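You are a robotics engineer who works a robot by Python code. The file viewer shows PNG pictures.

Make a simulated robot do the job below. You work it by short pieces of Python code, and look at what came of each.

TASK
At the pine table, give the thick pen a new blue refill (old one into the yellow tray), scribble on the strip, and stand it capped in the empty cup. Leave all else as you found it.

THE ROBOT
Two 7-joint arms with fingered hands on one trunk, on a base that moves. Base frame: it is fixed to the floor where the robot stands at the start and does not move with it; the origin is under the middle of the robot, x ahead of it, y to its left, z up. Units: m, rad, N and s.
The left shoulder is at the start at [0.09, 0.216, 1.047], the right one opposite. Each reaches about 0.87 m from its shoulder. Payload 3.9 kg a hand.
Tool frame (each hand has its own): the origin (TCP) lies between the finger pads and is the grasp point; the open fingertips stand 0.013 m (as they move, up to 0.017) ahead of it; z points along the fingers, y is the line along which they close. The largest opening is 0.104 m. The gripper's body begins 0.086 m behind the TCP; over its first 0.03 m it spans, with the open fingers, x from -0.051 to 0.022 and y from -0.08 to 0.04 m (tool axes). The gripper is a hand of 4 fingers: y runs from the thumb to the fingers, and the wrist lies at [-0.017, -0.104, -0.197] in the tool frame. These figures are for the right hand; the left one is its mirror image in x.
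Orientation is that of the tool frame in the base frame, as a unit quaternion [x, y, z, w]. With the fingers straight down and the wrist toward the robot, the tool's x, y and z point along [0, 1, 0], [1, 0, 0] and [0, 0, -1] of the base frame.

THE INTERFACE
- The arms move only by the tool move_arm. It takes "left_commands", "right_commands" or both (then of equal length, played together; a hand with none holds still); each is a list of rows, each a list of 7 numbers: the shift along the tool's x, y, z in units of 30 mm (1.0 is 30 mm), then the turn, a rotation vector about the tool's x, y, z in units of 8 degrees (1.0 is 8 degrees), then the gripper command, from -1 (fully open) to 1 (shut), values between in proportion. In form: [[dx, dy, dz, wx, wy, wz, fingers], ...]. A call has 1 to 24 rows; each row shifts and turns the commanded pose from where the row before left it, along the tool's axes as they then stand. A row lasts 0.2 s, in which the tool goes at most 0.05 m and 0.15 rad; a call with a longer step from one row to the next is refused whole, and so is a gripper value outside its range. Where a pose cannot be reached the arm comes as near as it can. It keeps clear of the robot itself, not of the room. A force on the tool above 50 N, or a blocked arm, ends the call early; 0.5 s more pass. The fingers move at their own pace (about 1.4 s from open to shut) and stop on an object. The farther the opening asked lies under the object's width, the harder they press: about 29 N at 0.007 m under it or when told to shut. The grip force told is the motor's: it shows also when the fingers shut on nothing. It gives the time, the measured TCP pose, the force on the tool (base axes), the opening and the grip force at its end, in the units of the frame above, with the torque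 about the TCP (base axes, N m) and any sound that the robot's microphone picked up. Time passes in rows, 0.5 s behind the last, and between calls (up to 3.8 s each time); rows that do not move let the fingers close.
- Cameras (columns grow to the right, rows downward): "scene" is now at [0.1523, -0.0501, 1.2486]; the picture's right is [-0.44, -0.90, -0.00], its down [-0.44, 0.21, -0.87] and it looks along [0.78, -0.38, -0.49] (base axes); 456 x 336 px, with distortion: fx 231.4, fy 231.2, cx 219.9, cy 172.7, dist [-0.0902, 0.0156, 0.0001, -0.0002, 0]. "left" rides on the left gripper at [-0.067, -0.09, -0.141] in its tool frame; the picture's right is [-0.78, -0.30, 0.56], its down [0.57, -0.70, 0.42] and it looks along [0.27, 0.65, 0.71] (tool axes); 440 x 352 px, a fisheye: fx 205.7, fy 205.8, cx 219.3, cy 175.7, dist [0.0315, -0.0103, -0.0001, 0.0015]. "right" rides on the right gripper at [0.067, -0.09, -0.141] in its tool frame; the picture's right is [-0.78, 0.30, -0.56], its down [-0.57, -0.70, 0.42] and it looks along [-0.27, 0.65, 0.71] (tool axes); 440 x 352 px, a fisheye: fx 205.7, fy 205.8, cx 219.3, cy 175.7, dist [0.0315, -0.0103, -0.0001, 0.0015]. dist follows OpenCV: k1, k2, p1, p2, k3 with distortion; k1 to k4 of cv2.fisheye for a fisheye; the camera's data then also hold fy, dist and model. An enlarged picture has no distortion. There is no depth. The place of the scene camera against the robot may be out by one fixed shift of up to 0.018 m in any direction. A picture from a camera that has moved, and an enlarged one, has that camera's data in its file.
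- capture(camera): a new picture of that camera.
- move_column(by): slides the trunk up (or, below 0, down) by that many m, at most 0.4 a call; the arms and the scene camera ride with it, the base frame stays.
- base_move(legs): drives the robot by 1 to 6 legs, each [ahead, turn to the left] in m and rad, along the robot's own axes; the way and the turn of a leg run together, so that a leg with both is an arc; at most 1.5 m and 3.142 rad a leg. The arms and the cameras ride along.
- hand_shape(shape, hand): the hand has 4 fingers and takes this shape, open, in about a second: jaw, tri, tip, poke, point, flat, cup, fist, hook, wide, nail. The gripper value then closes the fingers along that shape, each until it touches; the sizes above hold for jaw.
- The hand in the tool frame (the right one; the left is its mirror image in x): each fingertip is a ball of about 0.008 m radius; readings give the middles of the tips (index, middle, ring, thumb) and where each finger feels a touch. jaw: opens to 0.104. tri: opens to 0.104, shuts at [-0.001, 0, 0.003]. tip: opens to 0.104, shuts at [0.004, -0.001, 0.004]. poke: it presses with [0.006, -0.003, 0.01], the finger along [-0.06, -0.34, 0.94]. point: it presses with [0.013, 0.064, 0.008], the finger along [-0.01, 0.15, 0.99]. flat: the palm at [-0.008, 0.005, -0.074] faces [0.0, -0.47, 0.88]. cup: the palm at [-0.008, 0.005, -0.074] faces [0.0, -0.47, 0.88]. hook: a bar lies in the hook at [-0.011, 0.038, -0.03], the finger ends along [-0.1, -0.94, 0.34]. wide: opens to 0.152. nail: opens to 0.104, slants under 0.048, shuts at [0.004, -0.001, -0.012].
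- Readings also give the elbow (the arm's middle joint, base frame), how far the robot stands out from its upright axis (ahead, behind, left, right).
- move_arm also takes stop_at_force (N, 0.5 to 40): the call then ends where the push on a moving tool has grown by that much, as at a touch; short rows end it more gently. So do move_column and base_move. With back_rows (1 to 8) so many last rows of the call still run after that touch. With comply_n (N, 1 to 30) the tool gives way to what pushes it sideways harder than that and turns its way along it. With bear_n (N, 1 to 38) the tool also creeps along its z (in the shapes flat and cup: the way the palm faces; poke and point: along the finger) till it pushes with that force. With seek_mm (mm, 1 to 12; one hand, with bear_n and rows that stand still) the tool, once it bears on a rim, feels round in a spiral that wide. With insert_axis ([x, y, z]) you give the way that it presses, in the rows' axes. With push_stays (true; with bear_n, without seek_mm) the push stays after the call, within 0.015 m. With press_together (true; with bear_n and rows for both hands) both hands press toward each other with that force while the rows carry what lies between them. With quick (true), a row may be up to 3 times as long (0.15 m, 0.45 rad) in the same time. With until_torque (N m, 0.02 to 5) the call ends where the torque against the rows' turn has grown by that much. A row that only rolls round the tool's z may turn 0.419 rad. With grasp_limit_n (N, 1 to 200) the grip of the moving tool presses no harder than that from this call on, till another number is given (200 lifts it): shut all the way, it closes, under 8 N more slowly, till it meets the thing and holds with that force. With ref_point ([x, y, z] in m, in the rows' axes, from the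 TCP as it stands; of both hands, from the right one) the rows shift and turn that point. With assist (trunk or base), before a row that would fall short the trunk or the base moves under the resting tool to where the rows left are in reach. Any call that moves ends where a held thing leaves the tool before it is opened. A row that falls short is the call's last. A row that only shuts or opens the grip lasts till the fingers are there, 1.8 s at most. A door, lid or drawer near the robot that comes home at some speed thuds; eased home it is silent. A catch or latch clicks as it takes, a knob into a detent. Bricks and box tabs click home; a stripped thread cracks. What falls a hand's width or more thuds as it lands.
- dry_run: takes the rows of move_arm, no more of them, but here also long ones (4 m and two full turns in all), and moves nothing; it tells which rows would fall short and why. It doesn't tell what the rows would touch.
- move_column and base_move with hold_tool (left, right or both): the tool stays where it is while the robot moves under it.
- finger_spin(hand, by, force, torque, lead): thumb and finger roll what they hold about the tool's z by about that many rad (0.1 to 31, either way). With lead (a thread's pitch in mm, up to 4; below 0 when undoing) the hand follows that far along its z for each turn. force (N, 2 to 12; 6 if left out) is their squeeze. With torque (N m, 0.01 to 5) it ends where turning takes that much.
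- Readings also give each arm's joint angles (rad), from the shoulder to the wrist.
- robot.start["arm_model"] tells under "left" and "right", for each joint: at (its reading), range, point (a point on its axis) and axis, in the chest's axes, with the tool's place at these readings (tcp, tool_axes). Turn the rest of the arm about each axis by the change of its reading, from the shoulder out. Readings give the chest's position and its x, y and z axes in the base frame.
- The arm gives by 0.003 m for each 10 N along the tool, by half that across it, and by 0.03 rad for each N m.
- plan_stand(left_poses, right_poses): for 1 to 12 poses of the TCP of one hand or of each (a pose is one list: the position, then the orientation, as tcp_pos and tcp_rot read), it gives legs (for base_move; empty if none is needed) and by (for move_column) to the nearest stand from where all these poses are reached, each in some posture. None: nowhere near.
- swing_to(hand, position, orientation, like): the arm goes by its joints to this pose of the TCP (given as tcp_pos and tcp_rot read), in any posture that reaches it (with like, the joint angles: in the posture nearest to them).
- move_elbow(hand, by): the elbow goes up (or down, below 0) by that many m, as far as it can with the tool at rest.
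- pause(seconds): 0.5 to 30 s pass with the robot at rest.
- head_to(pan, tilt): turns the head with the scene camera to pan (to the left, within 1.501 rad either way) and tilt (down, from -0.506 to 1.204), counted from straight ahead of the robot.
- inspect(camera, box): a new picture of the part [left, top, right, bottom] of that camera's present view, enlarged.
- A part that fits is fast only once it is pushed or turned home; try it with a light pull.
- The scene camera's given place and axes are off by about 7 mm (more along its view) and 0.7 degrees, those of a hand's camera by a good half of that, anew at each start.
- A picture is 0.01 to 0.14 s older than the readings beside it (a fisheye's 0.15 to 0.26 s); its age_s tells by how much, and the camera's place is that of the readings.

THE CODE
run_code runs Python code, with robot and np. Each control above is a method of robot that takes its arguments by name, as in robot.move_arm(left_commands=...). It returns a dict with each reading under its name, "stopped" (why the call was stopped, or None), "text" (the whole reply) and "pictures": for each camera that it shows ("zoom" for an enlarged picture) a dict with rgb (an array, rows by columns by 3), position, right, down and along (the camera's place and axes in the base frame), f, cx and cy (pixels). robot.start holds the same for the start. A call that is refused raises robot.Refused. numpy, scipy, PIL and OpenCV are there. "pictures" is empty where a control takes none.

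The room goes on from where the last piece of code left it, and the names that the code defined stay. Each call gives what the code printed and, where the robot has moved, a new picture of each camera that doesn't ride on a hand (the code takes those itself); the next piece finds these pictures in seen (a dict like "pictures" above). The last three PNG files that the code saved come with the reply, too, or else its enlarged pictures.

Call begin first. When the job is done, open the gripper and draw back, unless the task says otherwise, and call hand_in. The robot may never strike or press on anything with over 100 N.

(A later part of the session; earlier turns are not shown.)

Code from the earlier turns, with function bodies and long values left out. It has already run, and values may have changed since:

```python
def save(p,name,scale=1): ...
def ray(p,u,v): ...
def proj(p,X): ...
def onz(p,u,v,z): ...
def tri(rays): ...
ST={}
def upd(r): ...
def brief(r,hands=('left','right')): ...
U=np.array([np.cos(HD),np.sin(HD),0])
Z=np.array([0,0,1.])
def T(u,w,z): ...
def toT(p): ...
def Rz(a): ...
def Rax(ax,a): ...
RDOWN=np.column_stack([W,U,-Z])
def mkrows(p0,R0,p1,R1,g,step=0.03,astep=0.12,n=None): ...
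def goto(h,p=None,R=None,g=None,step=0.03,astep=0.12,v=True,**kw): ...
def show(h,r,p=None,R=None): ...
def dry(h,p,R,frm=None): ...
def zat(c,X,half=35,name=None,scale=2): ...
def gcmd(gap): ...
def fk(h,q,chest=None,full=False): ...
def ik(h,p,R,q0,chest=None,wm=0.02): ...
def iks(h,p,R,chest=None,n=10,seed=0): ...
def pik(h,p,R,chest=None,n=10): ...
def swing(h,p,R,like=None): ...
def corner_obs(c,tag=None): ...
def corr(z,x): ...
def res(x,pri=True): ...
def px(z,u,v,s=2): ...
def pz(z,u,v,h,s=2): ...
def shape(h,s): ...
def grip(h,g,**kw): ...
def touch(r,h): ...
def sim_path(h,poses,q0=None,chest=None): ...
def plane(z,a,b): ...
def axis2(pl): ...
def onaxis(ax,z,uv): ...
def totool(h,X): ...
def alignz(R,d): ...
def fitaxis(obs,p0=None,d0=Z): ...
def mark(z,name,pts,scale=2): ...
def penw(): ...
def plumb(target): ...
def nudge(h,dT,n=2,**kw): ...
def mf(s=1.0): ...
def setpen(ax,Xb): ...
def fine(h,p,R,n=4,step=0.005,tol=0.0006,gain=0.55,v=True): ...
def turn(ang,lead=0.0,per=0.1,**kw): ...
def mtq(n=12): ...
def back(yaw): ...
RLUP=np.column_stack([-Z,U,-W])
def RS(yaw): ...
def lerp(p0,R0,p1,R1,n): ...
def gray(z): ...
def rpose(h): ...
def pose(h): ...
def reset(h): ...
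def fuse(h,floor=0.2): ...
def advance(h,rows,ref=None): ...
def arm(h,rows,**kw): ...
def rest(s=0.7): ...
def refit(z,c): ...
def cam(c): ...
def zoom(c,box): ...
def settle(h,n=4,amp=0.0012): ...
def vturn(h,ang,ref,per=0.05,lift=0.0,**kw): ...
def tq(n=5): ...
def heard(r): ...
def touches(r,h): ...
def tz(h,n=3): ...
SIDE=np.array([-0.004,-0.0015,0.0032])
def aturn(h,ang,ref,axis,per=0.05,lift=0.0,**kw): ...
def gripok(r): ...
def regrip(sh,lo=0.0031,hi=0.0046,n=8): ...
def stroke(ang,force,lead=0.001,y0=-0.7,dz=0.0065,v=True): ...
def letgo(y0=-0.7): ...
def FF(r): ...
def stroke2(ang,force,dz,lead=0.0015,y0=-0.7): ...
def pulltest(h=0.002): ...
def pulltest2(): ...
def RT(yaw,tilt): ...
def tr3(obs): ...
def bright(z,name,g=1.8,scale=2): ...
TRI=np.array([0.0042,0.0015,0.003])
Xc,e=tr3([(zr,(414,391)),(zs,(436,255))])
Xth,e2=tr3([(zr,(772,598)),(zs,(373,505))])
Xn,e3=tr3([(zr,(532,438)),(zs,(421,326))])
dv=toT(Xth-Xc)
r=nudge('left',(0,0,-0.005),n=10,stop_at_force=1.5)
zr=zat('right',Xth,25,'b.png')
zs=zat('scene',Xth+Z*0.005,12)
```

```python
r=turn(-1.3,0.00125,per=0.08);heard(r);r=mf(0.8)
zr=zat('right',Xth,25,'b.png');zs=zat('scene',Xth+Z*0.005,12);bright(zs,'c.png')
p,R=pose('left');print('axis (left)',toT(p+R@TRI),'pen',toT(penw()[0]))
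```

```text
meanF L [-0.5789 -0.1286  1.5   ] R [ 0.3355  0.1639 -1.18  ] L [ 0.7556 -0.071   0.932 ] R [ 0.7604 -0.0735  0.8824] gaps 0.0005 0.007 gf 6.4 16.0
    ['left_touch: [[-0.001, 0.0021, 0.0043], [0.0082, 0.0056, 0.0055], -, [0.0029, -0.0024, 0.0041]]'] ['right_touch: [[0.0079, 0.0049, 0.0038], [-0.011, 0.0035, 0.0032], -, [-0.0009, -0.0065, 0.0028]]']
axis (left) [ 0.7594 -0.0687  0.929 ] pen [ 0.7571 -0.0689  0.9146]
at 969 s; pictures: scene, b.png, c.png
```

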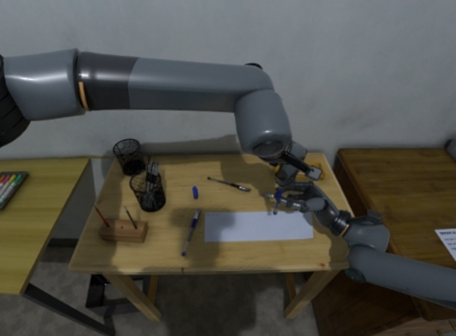

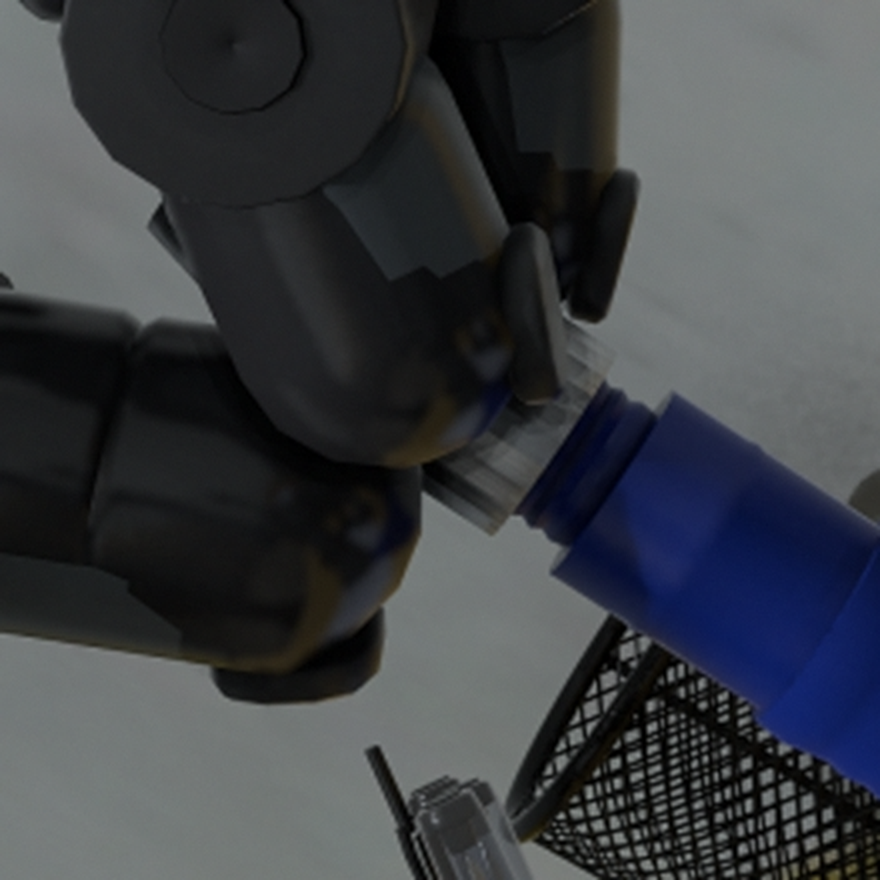

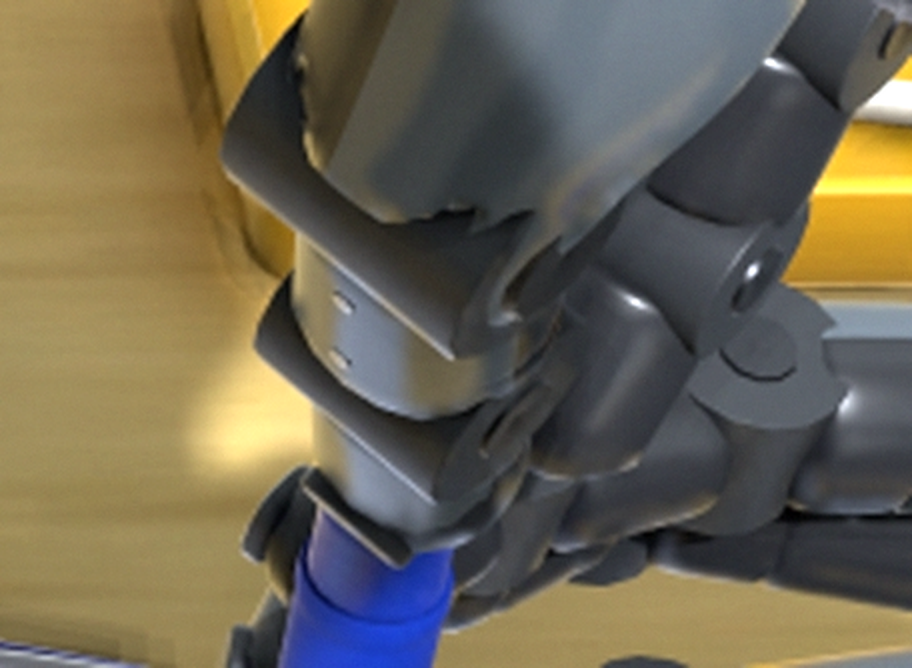

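```python
AXL=T(0.7591,-0.0687,0.0)
def screw(zc,force=6,y0=0.7,ang=-1.4,press=0.0006,lead=0.00125):
    global AXL
    arm('left',[[0,0,0,0,0,0,gcmd(g)] for g in (0.012,0.017,0.022)])
    back(y0);R=Rz(y0)@RDOWN
    goto('left',AXL+Z*zc-R@TRI,R,step=0.004,v=False);rest(0.5)
    arm('left',[[0,0,0,0,0,0,gcmd(0.015)]],grasp_limit_n=force)
    arm('left',[[0,0,0,0,0,0,1.0]],grasp_limit_n=force);r=rest(0.8);F0=FF(r);t0=touch(r,'left')
    mv=np.clip(F0[:2]/0.7*0.001*0.6,-0.0012,0.0012) if np.linalg.norm(F0[:2])>0.4 else np.zeros(2)
    nudge('left',(mv[0],mv[1],-press),n=1);AXL=AXL+T(mv[0],mv[1],0)*0.6
    r=turn(ang,lead,per=0.1);heard(r);s=' REACH ' if 'out of reach' in r['text'] else ''
    t=(r['right_torque'][2]-r['left_torque'][2])/2
    r=rest(0.8);print(f"F0 {F0.round(2)} F1 {FF(r).round(2)} tq {t:.3f} gap {r['left_finger_gap']} gf {r['left_grip_force']} R {r['right_finger_gap']} {r['right_grip_force']}",s);print('    ',t0,touch(r,'left'),touch(r,'right'))
    return r
def gappic():
    z=zat('right',penw()[0]+Z*0.004,18);return np.clip(z['rgb'].astype(float)*1.5,0,255).astype(np.uint8)
ims=[]
for k in range(4):
    r=screw(0.9268);ims.append(gappic())
    if not gripok(r): print('grip?');break
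while len(ims)<4: ims.append(ims[-1]*0)
save(np.vstack([np.hstack(ims[:2]),np.hstack(ims[2:])]),'a.png')
```

```text
F0 [-0.22  0.19  0.12] F1 [ 0.8   0.03 -0.01] tq -0.010 gap 0.0038 gf 5.9 R 0.0061 16.2 
     ['left_touch: [[-0.0019, 0.0029, 0.0033], [0.0076, 0.0053, 0.0041], -, [0.0026, -0.0054, 0.0021]]'] ['left_touch: [[-0.0018, 0.0035, 0.0028], [0.0067, 0.0065, 0.0032], -, [0.0008, -0.0042, 0.0017]]'] ['right_touch: [[0.0078, 0.0048, 0.0037], [-0.0105, 0.0039, 0.003], -, [0.0002, -0.0082, 0.003]]']
F0 [ 0.47 -0.06 -0.02] F1 [-0.71 -0.01  0.76] tq -0.015 gap 0.0021 gf 5.7 R 0.0069 16.2 
     ['left_touch: [[-0.0016, 0.003, 0.0032], [0.0088, 0.0058, 0.0029], -, [0.0022, -0.0028, 0.0031]]'] ['left_touch: [[-0.0012, 0.0008, 0.0037], [0.0078, 0.0052, 0.0046], -, [0.0029, -0.0042, 0.0033]]'] ['right_touch: [[0.0086, 0.0067, 0.0042], [-0.0116, 0.0048, 0.0027], -, [-0.0018, -0.0069, 0.0031]]']
F0 [-0.07  0.36  0.64] F1 [1.24 0.37 1.22] tq -0.010 gap 0.0015 gf 6.1 R 0.0065 15.7 
     ['left_touch: [[-0.0016, 0.0032, 0.0039], [0.0075, 0.0047, 0.0047], -, [0.0014, -0.0043, 0.0032]]'] ['left_touch: [[-0.002, 0.0035, 0.004], [0.0071, 0.0048, 0.0048], -, [0.0006, -0.0037, 0.0036]]'] ['right_touch: [[0.0083, 0.0054, 0.0041], [-0.0115, 0.0048, 0.0039], -, [0.0009, -0.0069, 0.0025]]']
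F0 [-0.24  0.18 -0.06] F1 [-0.26 -0.13  0.34] tq 0.010 gap 0.0006 gf 3.2 R 0.0061 16.1 
     ['left_touch: [[-0.0005, 0.004, 0.003], [0.0086, 0.0057, 0.0057], -, [0.0023, -0.0032, 0.0028]]'] ['left_touch: [-, [0.008, 0.0062, 0.0049], -, [0.0031, -0.0041, 0.0033]]'] ['right_touch: [[0.0079, 0.0045, 0.0033], [-0.0104, 0.0048, 0.0026], -, [-0.0011, -0.0079, 0.0034]]']
grip?
at 1021 s; pictures: scene, a.png
```

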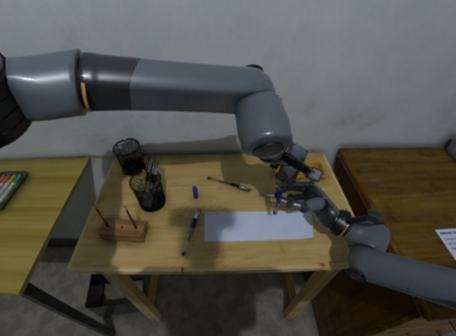

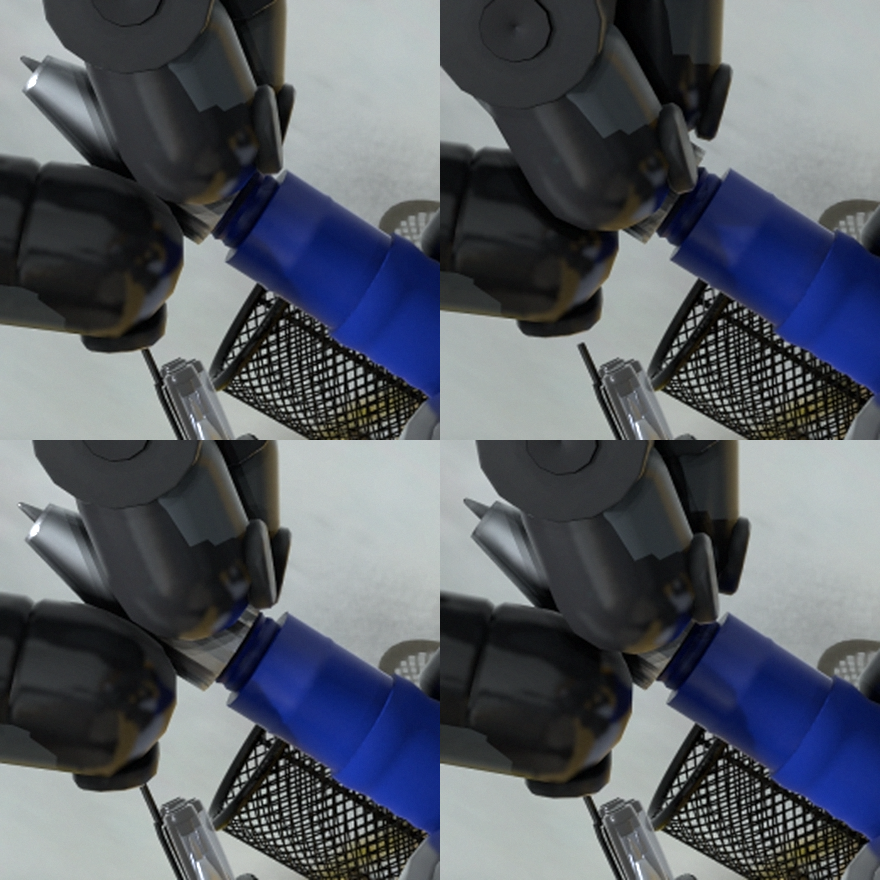

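```python
ims=[]
for k in range(4):
    r=screw(0.9262-0.0003*k,force=7,press=0.0004);ims.append(gappic())
    tr_=touches(r,'right')
    if any(tr_[i] is None for i in(0,1,3)): print('right grip?');break
while len(ims)<4: ims.append(ims[-1]*0)
save(np.vstack([np.hstack(ims[:2]),np.hstack(ims[2:])]),'a.png')
```

```text
F0 [ 0.2   0.29 -0.09] F1 [ 0.44 -0.33 -0.34] tq -0.015 gap 0.0042 gf 5.1 R 0.0062 15.9 
     ['left_touch: [[-0.0021, 0.0033, 0.0039], [0.0069, 0.0054, 0.0035], -, [0.0018, -0.0042, 0.0029]]'] ['left_touch: [[-0.0014, 0.0041, 0.0037], [0.0073, 0.0054, 0.0039], -, [0.0009, -0.0038, 0.0022]]'] ['right_touch: [[0.0073, 0.0052, 0.0038], [-0.0107, 0.0039, 0.0035], -, [-0.0003, -0.0079, 0.0032]]']
F0 [-0.57 -0.24 -0.01] F1 [-0.67 -0.2   0.43] tq 0.005 gap 0.003 gf 6.7 R 0.0061 15.7 
     ['left_touch: [[-0.0015, 0.0017, 0.0037], [0.0082, 0.0058, 0.0039], -, [0.0027, -0.003, 0.0034]]'] ['left_touch: [[-0.0008, 0.0015, 0.004], [0.008, 0.0065, 0.0043], -, [0.0033, -0.0029, 0.004]]'] ['right_touch: [[0.0084, 0.0055, 0.004], [-0.0105, 0.0044, 0.0029], -, [-0.0015, -0.0084, 0.0027]]']
F0 [-0.17 -0.03  0.17] F1 [0.03 0.2  0.01] tq -0.030 gap 0.0042 gf 2.9 R 0.0057 15.8 
     ['left_touch: [[-0.0016, 0.0038, 0.0038], [0.0072, 0.0076, 0.0038], -, [0.0031, -0.0039, 0.0042]]'] ['left_touch: [[-0.0021, 0.0037, 0.0035], [0.0072, 0.0068, 0.0042], -, [0.0025, -0.0033, 0.0045]]'] ['right_touch: [[0.0077, 0.0046, 0.0043], [-0.0114, 0.0037, 0.0032], -, [-0.0003, -0.0081, 0.0029]]']
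F0 [ 0.02 -0.02  0.51] F1 [-0.83  0.04  0.04] tq -0.020 gap 0.0054 gf 3.1 R 0.0061 16.0 
     ['left_touch: [[-0.0009, 0.0037, 0.004], [0.008, 0.005, 0.0042], -, [0.0006, -0.0037, 0.0046]]'] ['left_touch: [-, [0.0077, 0.0058, 0.0044], -, [0.0025, -0.0046, 0.0042]]'] ['right_touch: [[0.0087, 0.0044, 0.0035], [-0.0109, 0.0044, 0.0031], -, [-0.001, -0.0078, 0.0031]]']
at 1074 s; pictures: scene, a.png
```

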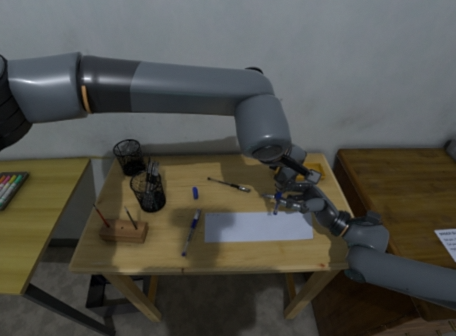

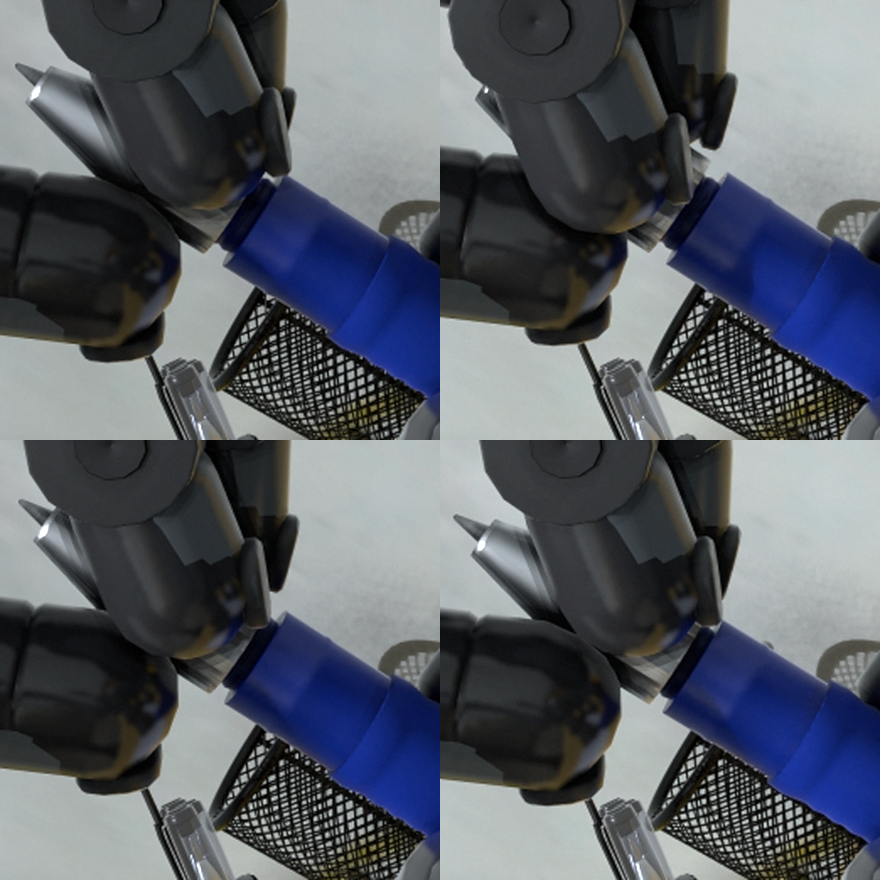

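```python
def run4(z0,n=4,**kw):
    ims=[]
    for k in range(n):
        r=screw(z0-0.00022*k,**kw);ims.append(gappic())
        tr_=touches(r,'right')
        if any(tr_[i] is None for i in(0,1,3)): print('right grip?');break
    while len(ims)<4: ims.append(ims[-1]*0)
    save(np.vstack([np.hstack(ims[:2]),np.hstack(ims[2:])]),'a.png')
run4(0.9251,force=7,press=0.0004)
```

```text
F0 [-0.45 -0.1   0.2 ] F1 [-0.78 -0.    0.47] tq -0.015 gap 0.0023 gf 2.4 R 0.0051 16.2 
     ['left_touch: [-, [0.0073, 0.006, 0.0039], -, [0.003, -0.004, 0.0041]]'] ['left_touch: [-, [0.0082, 0.0061, 0.0056], -, [0.0027, -0.0053, 0.004]]'] ['right_touch: [[0.0078, 0.0051, 0.0042], [-0.0112, 0.004, 0.0032], -, [-0.0008, -0.008, 0.0029]]']
F0 [-0.28 -0.03  0.36] F1 [0.58 0.01 1.3 ] tq -0.010 gap 0.0053 gf 3.8 R 0.0055 16.5 
     ['left_touch: [-, [0.0067, 0.0055, 0.0052], -, [0.0022, -0.0044, 0.004]]'] ['left_touch: [-, [0.0088, 0.0033, 0.0036], -, [0.0016, -0.0051, 0.004]]'] ['right_touch: [[0.0086, 0.0042, 0.0035], [-0.011, 0.0038, 0.0033], -, [-0.0001, -0.0085, 0.0027]]']
F0 [-0.11 -0.14 -0.64] F1 [-0.04  0.32 -0.99] tq -0.020 gap 0.0037 gf 7.5 R 0.0058 16.1 
     ['left_touch: [[-0.0023, 0.0029, 0.0032], [0.008, 0.0049, 0.0039], -, [0.0026, -0.0034, 0.0036]]'] ['left_touch: [[-0.002, 0.0049, 0.0041], [0.0072, 0.0055, 0.0047], -, [0.0003, -0.0033, 0.0037]]'] ['right_touch: [[0.0083, 0.0038, 0.0039], [-0.0106, 0.0042, 0.0026], -, [0.0001, -0.0077, 0.0038]]']
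F0 [-0.16 -0.07  0.68] F1 [-0.09  0.05  0.2 ] tq 0.005 gap 0.0043 gf 2.5 R 0.0068 16.3 
     ['left_touch: [[-0.001, 0.0049, 0.0039], [0.0072, 0.0059, 0.004], -, [0.0022, -0.0029, 0.0045]]'] ['left_touch: [-, [0.0093, 0.0058, 0.0039], -, [0.0029, -0.0039, 0.0045]]'] ['right_touch: [[0.0081, 0.0053, 0.0042], [-0.0109, 0.0039, 0.0029], -, [-0.0005, -0.0078, 0.003]]']
at 1127 s; pictures: scene, a.png
```

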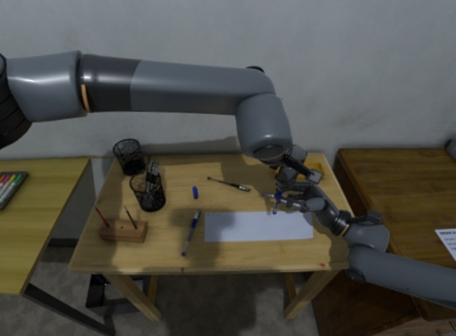

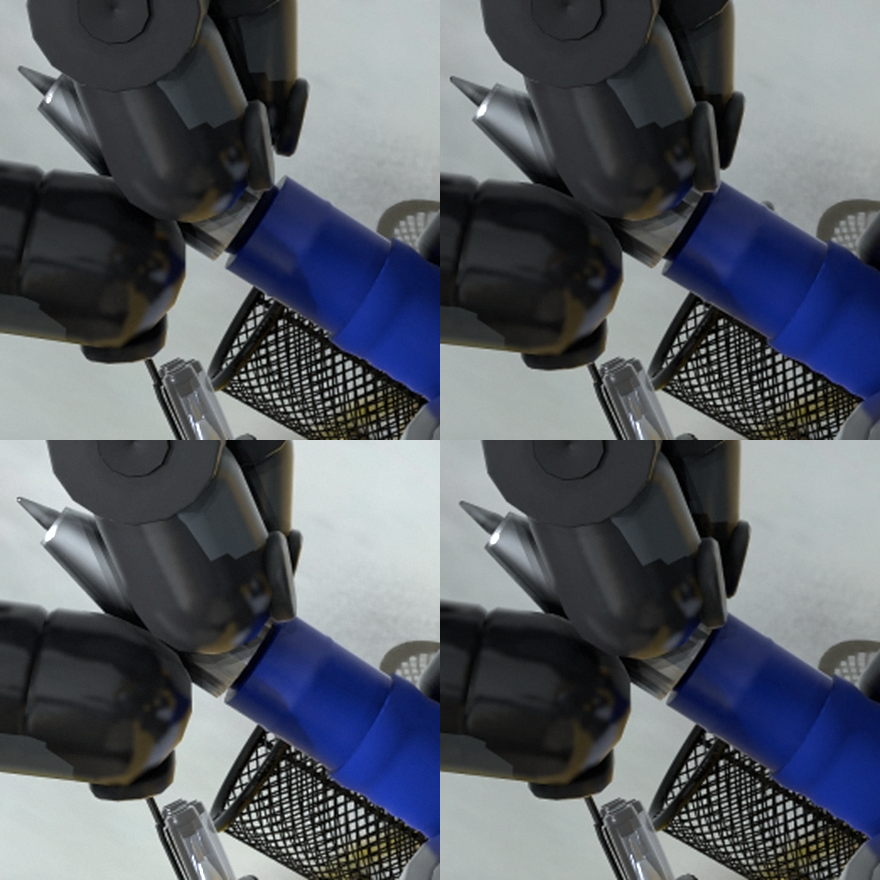

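```python
ims=[]
for k in range(2):
    r=screw(0.9238-0.0002*k,force=11,press=0.0002);ims.append(gappic());tq(4)
save(np.hstack(ims),'a.png')
zr=zat('right',penw()[0]+Z*0.010,28);bright(zr,'b.png',1.5)
```

```text
F0 [-0.35 -0.14  0.5 ] F1 [-0.53  0.56  0.68] tq 0.000 gap 0.0029 gf 11.1 R 0.0065 16.6 
     ['left_touch: [[-0.0019, 0.0029, 0.0039], [0.0081, 0.0055, 0.0044], -, [0.0009, -0.0036, 0.0032]]'] ['left_touch: [[-0.002, 0.0046, 0.0042], [0.007, 0.0068, 0.0066], -, [0.0005, -0.0022, 0.0045]]'] ['right_touch: [[0.0075, 0.0044, 0.0039], [-0.0114, 0.0043, 0.0032], -, [-0.0001, -0.0086, 0.0032]]']
tq -0.011 F [-0.4414  0.2751  0.01  ] L gap 0.0033 gf 8.5 R gap 0.0065 gf 15.9 ['left_touch: [[-0.0022, 0.0055, 0.0045], [0.0075, 0.007, 0.006], -, [0.0007, -0.0019, 0.003]]'] ['right_touch: [[0.008, 0.0044, 0.0036], [-0.0118, 0.0046, 0.0031], -, [-0.0003, -0.0076, 0.0033]]']
F0 [-0.2   0.07  0.04] F1 [-0.4   0.07 -0.36] tq -0.045 gap 0.0022 gf 7.3 R 0.0064 16.0 
     ['left_touch: [[-0.0024, 0.0047, 0.0039], [0.0071, 0.0064, 0.0038], -, [0.0019, -0.0044, 0.0031]]'] ['left_touch: [[-0.0014, 0.0042, 0.0037], [0.008, 0.0056, 0.0039], -, [0.0029, -0.0041, 0.0038]]'] ['right_touch: [[0.0092, 0.0048, 0.0042], [-0.0111, 0.0029, 0.0032], -, [-0.0017, -0.0083, 0.0021]]']
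tq -0.010 F [-0.3017  0.1911 -0.2263] L gap 0.0026 gf 8.3 R gap 0.0066 gf 16.5 ['left_touch: [[-0.0008, 0.0031, 0.0035], [0.0078, 0.005, 0.004], -, [0.0026, -0.0043, 0.003]]'] ['right_touch: [[0.008, 0.0049, 0.0047], [-0.0111, 0.0044, 0.0029], -, [0.0001, -0.008, 0.0028]]']
at 1156 s; pictures: scene, a.png, b.png
```

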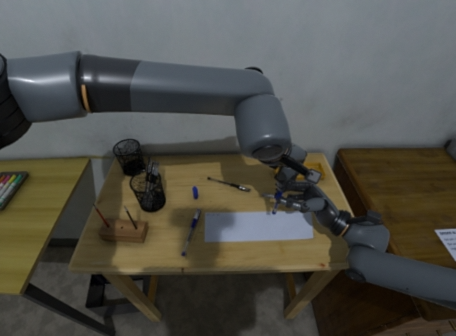

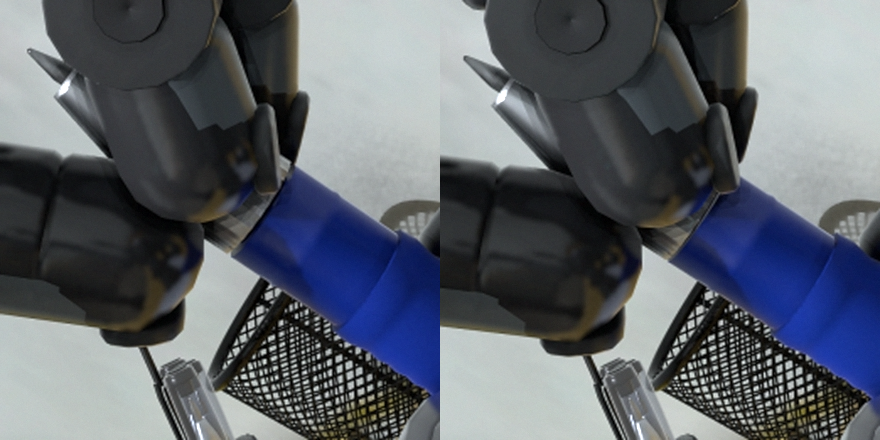

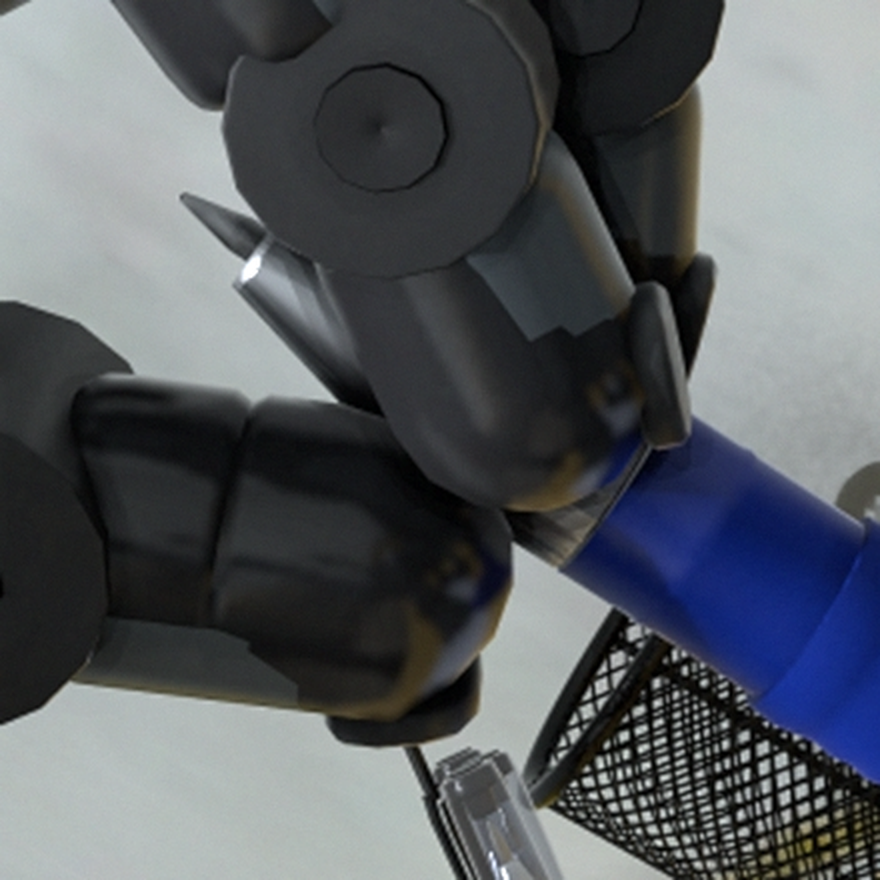

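```python
def tqv(n=4):
    a=[];F=[]
    for i in range(n):
        r=upd(robot.pause(seconds=0.5));a.append((r['right_torque'][2]-r['left_torque'][2])/2);F.append(FF(r))
    t=np.mean(a);print(f"tq {t:.3f} F {np.mean(F,0).round(2)} gf {r['left_grip_force']} {r['right_grip_force']}",touch(r,'left'),touch(r,'right'));return t,r
r=screw(0.9234,force=14,press=0.0001,ang=-0.2,lead=0.0005);t,r=tqv()
for k in range(4):
    if t<-0.05: break
    r=turn(-0.3,0.0005,per=0.06);heard(r);t,r=tqv()
    if not gripok(r): print('grip?');break
zr=zat('right',penw()[0]+Z*0.010,28);bright(zr,'b.png',1.5)
```

```text
F0 [ 0.24 -0.03  0.26] F1 [ 0.08 -0.33  0.9 ] tq 0.000 gap 0.0003 gf 9.8 R 0.0064 16.4 
     ['left_touch: [[-0.0014, 0.0031, 0.0046], [0.0086, 0.0066, 0.0042], -, [0.003, -0.0034, 0.0031]]'] ['left_touch: [[-0.001, 0.0032, 0.0043], [0.0082, 0.006, 0.004], -, [0.0027, -0.0037, 0.004]]'] ['right_touch: [[0.008, 0.0052, 0.0049], [-0.0109, 0.0041, 0.0024], -, [-0.0007, -0.0086, 0.0023]]']
tq -0.011 F [ 0.59 -0.17  0.77] gf 6.3 16.0 ['left_touch: [[0.0006, -0.0001, 0.0038], [0.0078, 0.0049, 0.0037], -, [0.0011, -0.003, 0.0023]]'] ['right_touch: [[0.0072, 0.004, 0.0035], [-0.0114, 0.0045, 0.0033], -, [-0.0012, -0.0081, 0.0038]]']
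tq -0.013 F [ 0.82 -0.47  0.78] gf 6.6 16.2 ['left_touch: [[-0.0002, 0.0012, 0.0041], [0.0082, 0.0045, 0.0044], -, [0.0003, -0.0035, 0.0018]]'] ['right_touch: [[0.0069, 0.0045, 0.0039], [-0.011, 0.0046, 0.0034], -, [-0.0002, -0.0082, 0.0032]]']
tq -0.028 F [ 0.41 -0.54  0.69] gf 5.8 15.7 ['left_touch: [[-0.0002, 0.0016, 0.0042], [0.0076, 0.0048, 0.0042], -, [0.0014, -0.0038, 0.0064]]'] ['right_touch: [[0.0067, 0.0045, 0.004], [-0.0118, 0.0047, 0.0029], -, [-0.0002, -0.0077, 0.0026]]']
tq -0.009 F [ 0.44 -0.71  0.77] gf 6.2 16.3 ['left_touch: [-, [0.0102, 0.0029, 0.0052], -, [-0.0002, -0.0025, 0.0036]]'] ['right_touch: [[0.0081, 0.0042, 0.0042], [-0.0114, 0.0039, 0.0025], -, [-0.001, -0.0078, 0.0031]]']
grip?
at 1179 s; pictures: scene, b.png
```

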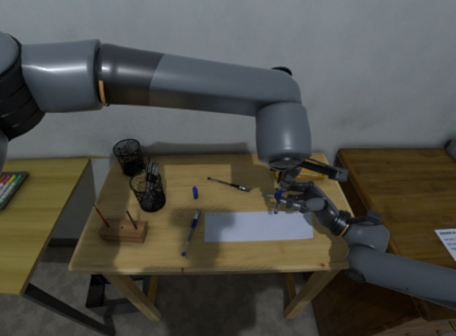

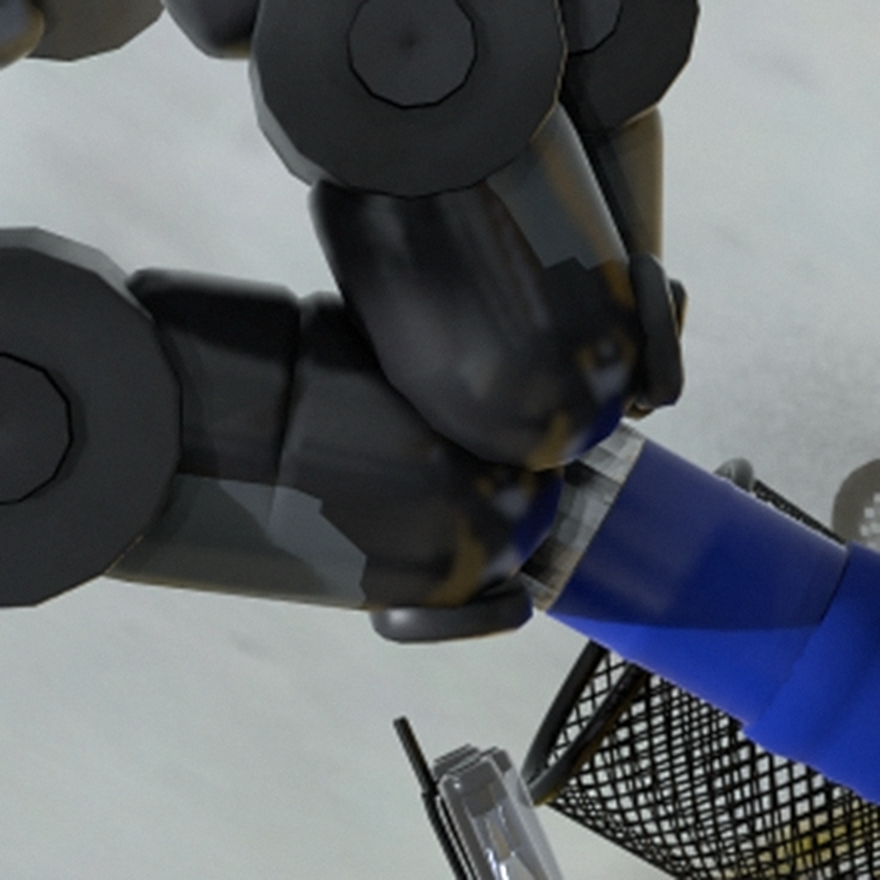

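```python
arm('left',[[0,0,0,0,0,0,gcmd(g)] for g in (0.012,0.017,0.024)]);rest(0.5)
nudge('left',(0,0,0.045),n=4);back(-0.7);r=mf(0.8)
b,d=penw()
zl=zat('left',b-Z*0.02,60,'a.png');zr=zat('right',b+Z*0.002,40,'b.png');zs=zat('scene',b-Z*0.03,30,'c.png')
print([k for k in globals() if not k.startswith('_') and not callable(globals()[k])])
print('RLUP',[toT(RLUP[:,i]) for i in range(3)]);print('RS',[toT(RS(0)[:,i]) for i in range(3)])
```

```text
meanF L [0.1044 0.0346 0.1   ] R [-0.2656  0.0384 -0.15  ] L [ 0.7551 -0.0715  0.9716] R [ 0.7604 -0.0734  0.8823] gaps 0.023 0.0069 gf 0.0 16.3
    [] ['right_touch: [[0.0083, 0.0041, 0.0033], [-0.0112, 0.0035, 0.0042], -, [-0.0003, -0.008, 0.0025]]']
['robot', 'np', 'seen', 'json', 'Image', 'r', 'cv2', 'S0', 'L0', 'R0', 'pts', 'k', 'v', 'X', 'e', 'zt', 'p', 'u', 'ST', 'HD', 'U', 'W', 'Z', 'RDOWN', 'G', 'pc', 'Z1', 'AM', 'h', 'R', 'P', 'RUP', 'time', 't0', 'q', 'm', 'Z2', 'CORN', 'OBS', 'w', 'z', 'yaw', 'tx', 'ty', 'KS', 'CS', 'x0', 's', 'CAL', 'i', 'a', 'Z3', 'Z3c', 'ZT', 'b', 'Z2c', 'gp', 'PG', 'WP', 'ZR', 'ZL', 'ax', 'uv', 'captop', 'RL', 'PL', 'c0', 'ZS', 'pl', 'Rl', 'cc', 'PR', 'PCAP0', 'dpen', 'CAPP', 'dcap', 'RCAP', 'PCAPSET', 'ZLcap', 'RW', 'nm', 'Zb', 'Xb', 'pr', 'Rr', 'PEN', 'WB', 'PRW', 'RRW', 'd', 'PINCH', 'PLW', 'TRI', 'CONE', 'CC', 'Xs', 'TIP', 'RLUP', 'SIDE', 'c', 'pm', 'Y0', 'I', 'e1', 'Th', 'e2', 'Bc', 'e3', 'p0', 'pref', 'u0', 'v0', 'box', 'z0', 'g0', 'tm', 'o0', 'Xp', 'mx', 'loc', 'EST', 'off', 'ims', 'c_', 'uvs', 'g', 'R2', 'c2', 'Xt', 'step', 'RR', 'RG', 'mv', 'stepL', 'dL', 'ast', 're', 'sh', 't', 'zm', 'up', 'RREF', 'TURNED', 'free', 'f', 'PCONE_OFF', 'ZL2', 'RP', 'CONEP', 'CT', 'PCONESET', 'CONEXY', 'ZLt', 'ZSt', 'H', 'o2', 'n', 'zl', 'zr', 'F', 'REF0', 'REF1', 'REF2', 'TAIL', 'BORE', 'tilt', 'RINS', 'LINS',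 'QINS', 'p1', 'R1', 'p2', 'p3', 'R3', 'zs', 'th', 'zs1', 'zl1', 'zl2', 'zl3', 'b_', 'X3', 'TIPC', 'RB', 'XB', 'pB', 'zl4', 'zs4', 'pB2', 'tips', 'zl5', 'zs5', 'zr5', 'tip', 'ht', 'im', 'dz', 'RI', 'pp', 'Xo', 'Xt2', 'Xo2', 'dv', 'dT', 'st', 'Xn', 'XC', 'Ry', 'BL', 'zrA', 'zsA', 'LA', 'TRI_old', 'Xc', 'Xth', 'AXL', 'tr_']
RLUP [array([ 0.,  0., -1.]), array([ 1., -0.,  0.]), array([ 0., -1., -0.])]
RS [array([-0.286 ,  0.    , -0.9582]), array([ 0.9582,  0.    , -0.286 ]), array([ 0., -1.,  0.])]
at 1185 s; pictures: scene, a.png, b.png, c.png
```

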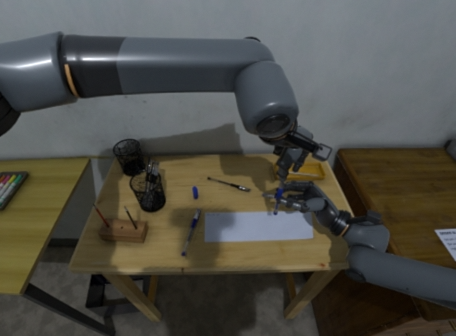

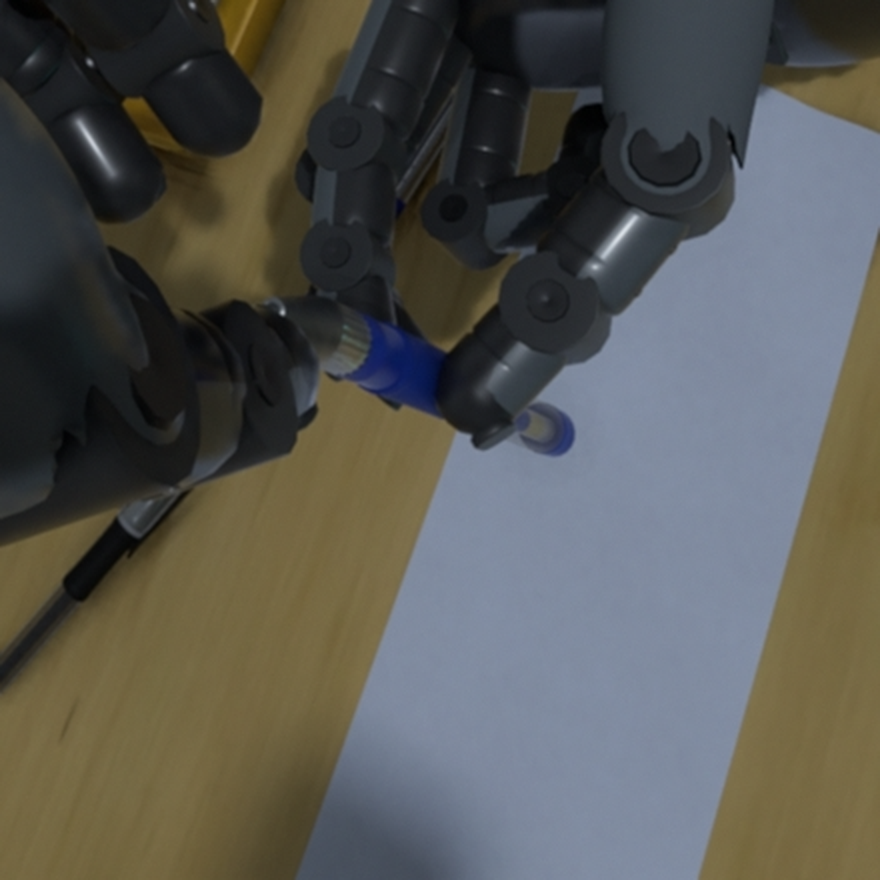

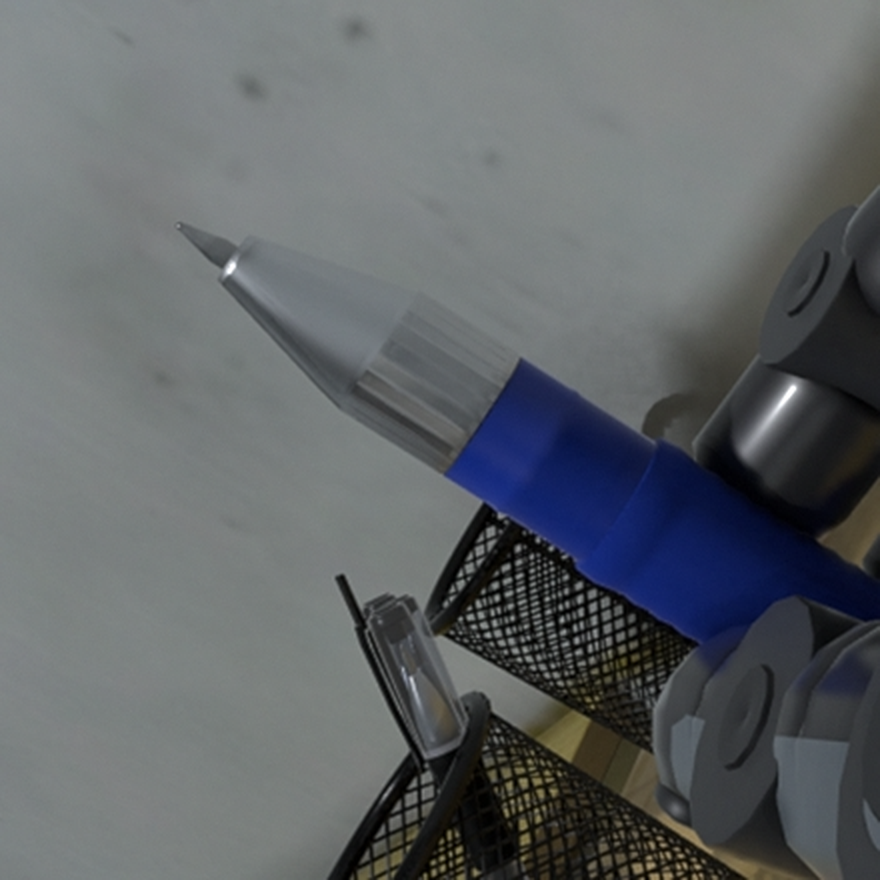

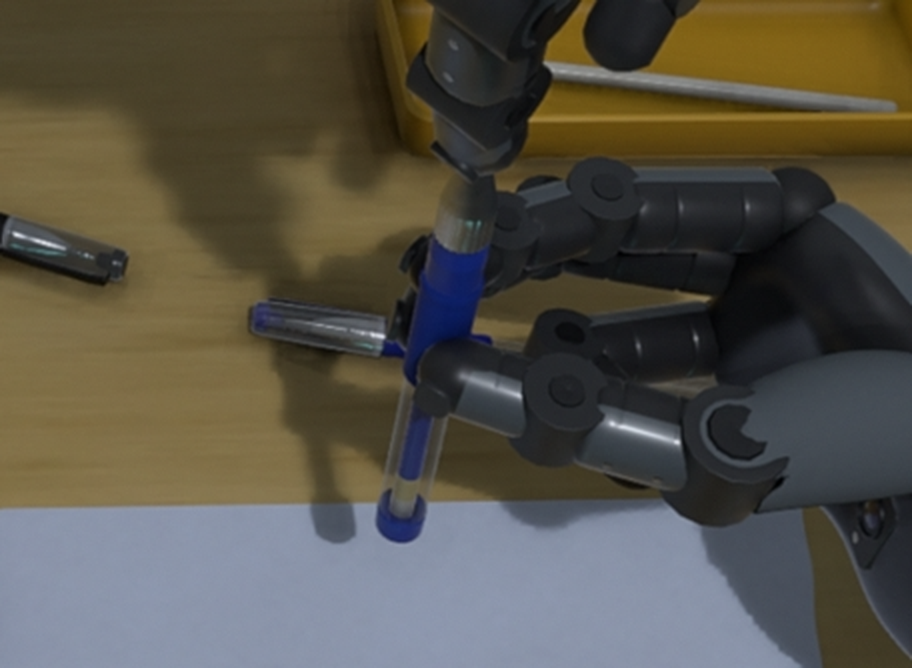

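```python
ax=fitaxis([(zr,(177,225),1),(zr,(484,414),1),(zr,(620,502),1),(zl,(346,343),0.7),(zl,(549,430),0.7),(zs,(460,243),1),(zs,(401,524),1)],p0=b)
Xb=onaxis(ax,zr,(484,414));print('base',toT(Xb),'tip',toT(onaxis(ax,zr,(177,225))),'cone top',toT(onaxis(ax,zr,(235,258))))
print(toT(penw()[0]),toT(penw()[1]))
print('SIDE',SIDE,ST['left_joint angles'])
p0,R0=pose('left')
pA,RA=T(0.757,0.03,0.97),Rz(0.0)@Rax(U,-0.8)@RDOWN
Rs=RS(0.3);pS=Xb+Z*0.0052-Rs@SIDE
q=sim_path('left',lerp(p0,R0,pA,RA,3)+lerp(pA,RA,pS-Rs[:,2]*0.05,Rs,4)+[(pS,Rs)]+[(Xb+Z*0.005-RS(y)@SIDE,RS(y)) for y in (0.0,-0.3,-0.6)])
```

```text
axis [ 0.7595 -0.0685  0.9145] [-0.0076  0.0348  0.9994] res mm [-0.27  0.15  0.64 -1.46 -0.51  0.91  0.28]
base [ 0.7595 -0.0685  0.9155] tip [ 0.7593 -0.0674  0.9449] cone top [ 0.7593 -0.0676  0.9396]
[ 0.7571 -0.0688  0.9145] [0.0015 0.002  1.    ]
SIDE [-0.004  -0.0015  0.0032] [1.785, 0.686, -1.468, 1.653, -1.705, 0.929, -2.379]
   [ 1.71  0.89 -1.47  1.83 -1.78  0.78 -2.06] e 0.000 m 0.69
   [ 1.53  1.07 -1.38  1.98 -1.93  0.69 -1.73] e 0.000 m 0.53
   [ 1.13  1.19 -1.05  2.12 -2.12  0.71 -1.46] e 0.000 m 0.39
   [ 0.67  0.98 -0.69  2.15 -2.33  0.78 -1.44] e 0.000 m 0.36
   [ 0.28  0.63 -0.45  2.16 -2.5   0.81 -1.59] e 0.000 m 0.35
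   [ 0.    0.3  -0.38  2.13 -2.58  0.71 -1.76] e 0.000 m 0.28
   [-0.18  0.1  -0.41  2.06 -2.57  0.53 -1.87] e 0.000 m 0.30
   [-0.11 -0.02 -0.46  1.96 -2.72  0.53 -1.81] e 0.001 m 0.15
   [ 0.32  0.48 -0.66  1.81 -2.13  0.36 -1.76] e 0.000 m 0.71
   [ 0.37  0.4  -0.63  1.59 -1.45  0.6  -2.52] e 0.000 m 0.48
   [ 0.5   0.27 -0.53  1.32 -1.31  1.   -2.75] e 0.000 m 0.25
at 1185 s; pictures: none, as the robot has not moved
```

```python
setpen(ax,Xb)
goto('left',T(0.757,-0.02,0.99),Rz(-0.4)@RDOWN,step=0.02,astep=0.1)
goto('left',pA,RA,step=0.02,astep=0.1)
shape('left','tip');arm('left',[[0,0,0,0,0,0,gcmd(0.028)]],grasp_limit_n=7)
Rs=RS(0.1);pS=Xb+Z*0.0048-Rs@SIDE
r=goto('left',pS-Rs[:,2]*0.05,Rs,step=0.015,astep=0.1);print(r['left_joint angles'],toT(np.array(r['left_elbow'])))
r=goto('left',pS-Rs[:,2]*0.015,Rs,step=0.01);settle('left',2)
r=goto('left',pS,Rs,step=0.003,stop_at_force=2);r=mf(0.8);print(r['left_joint angles'],r['left_fingertips'])
zl=zat('left',Xb,35,'a.png');zr=zat('right',Xb,35,'b.png');zs=zat('scene',Xb,15,'c.png')
```

```text
PEN {'base': array([0.0327, 0.0001, 0.008 ]), 'd': array([0.9918, 0.0204, 0.1265])} at x=0: [ 0.     -0.0006  0.0038]
left T=[ 0.757 -0.02   0.99 ] F=[-0.5993  0.8549  1.5   ] tq=[ 0.0126 -0.0063  0.    ] gap=0.023 gf=0.0 err=[-0.  0.  0.]mm 0.000rad stopped: None
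    ["left joints allow a turn about the tool's z of: [0.524, -5.934]"]
left T=[0.757 0.03  0.97 ] F=[-0.6639  0.096   0.    ] tq=[-0.0126  0.0063  0.01  ] gap=0.023 gf=0.1 err=[0. 0. 0.]mm 0.000rad stopped: None
    ["left joints allow a turn about the tool's z of: [2.967, -6.283]"]
left tip [[-0.0124, 0.058, 0.0035], [0.0106, -0.004, -0.0443], [0.0304, -0.0075, -0.0538], [0.0011, -0.0601, 0.0014]] 0.104
left T=[ 0.7545 -0.0155  0.916 ] F=[0.8543 0.2831 1.1   ] tq=[0.0127 0.0253 0.    ] gap=0.0253 gf=0.0 err=[-0. -0.  0.]mm 0.000rad stopped: None
    ["left joints allow a turn about the tool's z of: [2.618, -6.283]"]
[0.457, 0.831, -0.787, 2.046, -2.775, 0.319, -0.791] [0.4677 0.4792 0.9461]
left T=[ 0.758  -0.0503  0.916 ] F=[ 0.0618 -0.8223  1.1   ] tq=[ 0.0095  0.0031 -0.01  ] gap=0.0253 gf=0.0 err=[ 0. -0.  0.]mm 0.000rad stopped: None
    ["left joints allow a turn about the tool's z of: [2.618, -6.283]"]
left T=[ 0.7595 -0.0653  0.916 ] F=[ 0.9492  0.3146 -0.4   ] tq=[-0.0095 -0.0031  0.02  ] gap=0.0253 gf=0.0 err=[-0. -0.  0.]mm 0.000rad stopped: None
    ["left joints allow a turn about the tool's z of: [2.618, -4.363]"]
meanF L [-0.06    0.0222 -0.16  ] R [ 0.0602  0.0726 -0.31  ] L [ 0.7594 -0.0649  0.916 ] R [ 0.7604 -0.0734  0.8823] gaps 0.0253 0.0057 gf 0.0 16.4
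    [] ['right_touch: [[0.0084, 0.0051, 0.004], [-0.0115, 0.0042, 0.003], -, [-0.001, -0.0083, 0.0027]]']
[0.361, 0.548, -0.702, 1.929, -2.641, 0.394, -1.173] [[-0.0086, 0.0205, 0.0047], [0.0112, -0.0042, -0.046], [0.0304, -0.0075, -0.0538], [-0.0003, -0.0221, 0.0033]]
at 1200 s; pictures: scene, a.png, b.png, c.png
```

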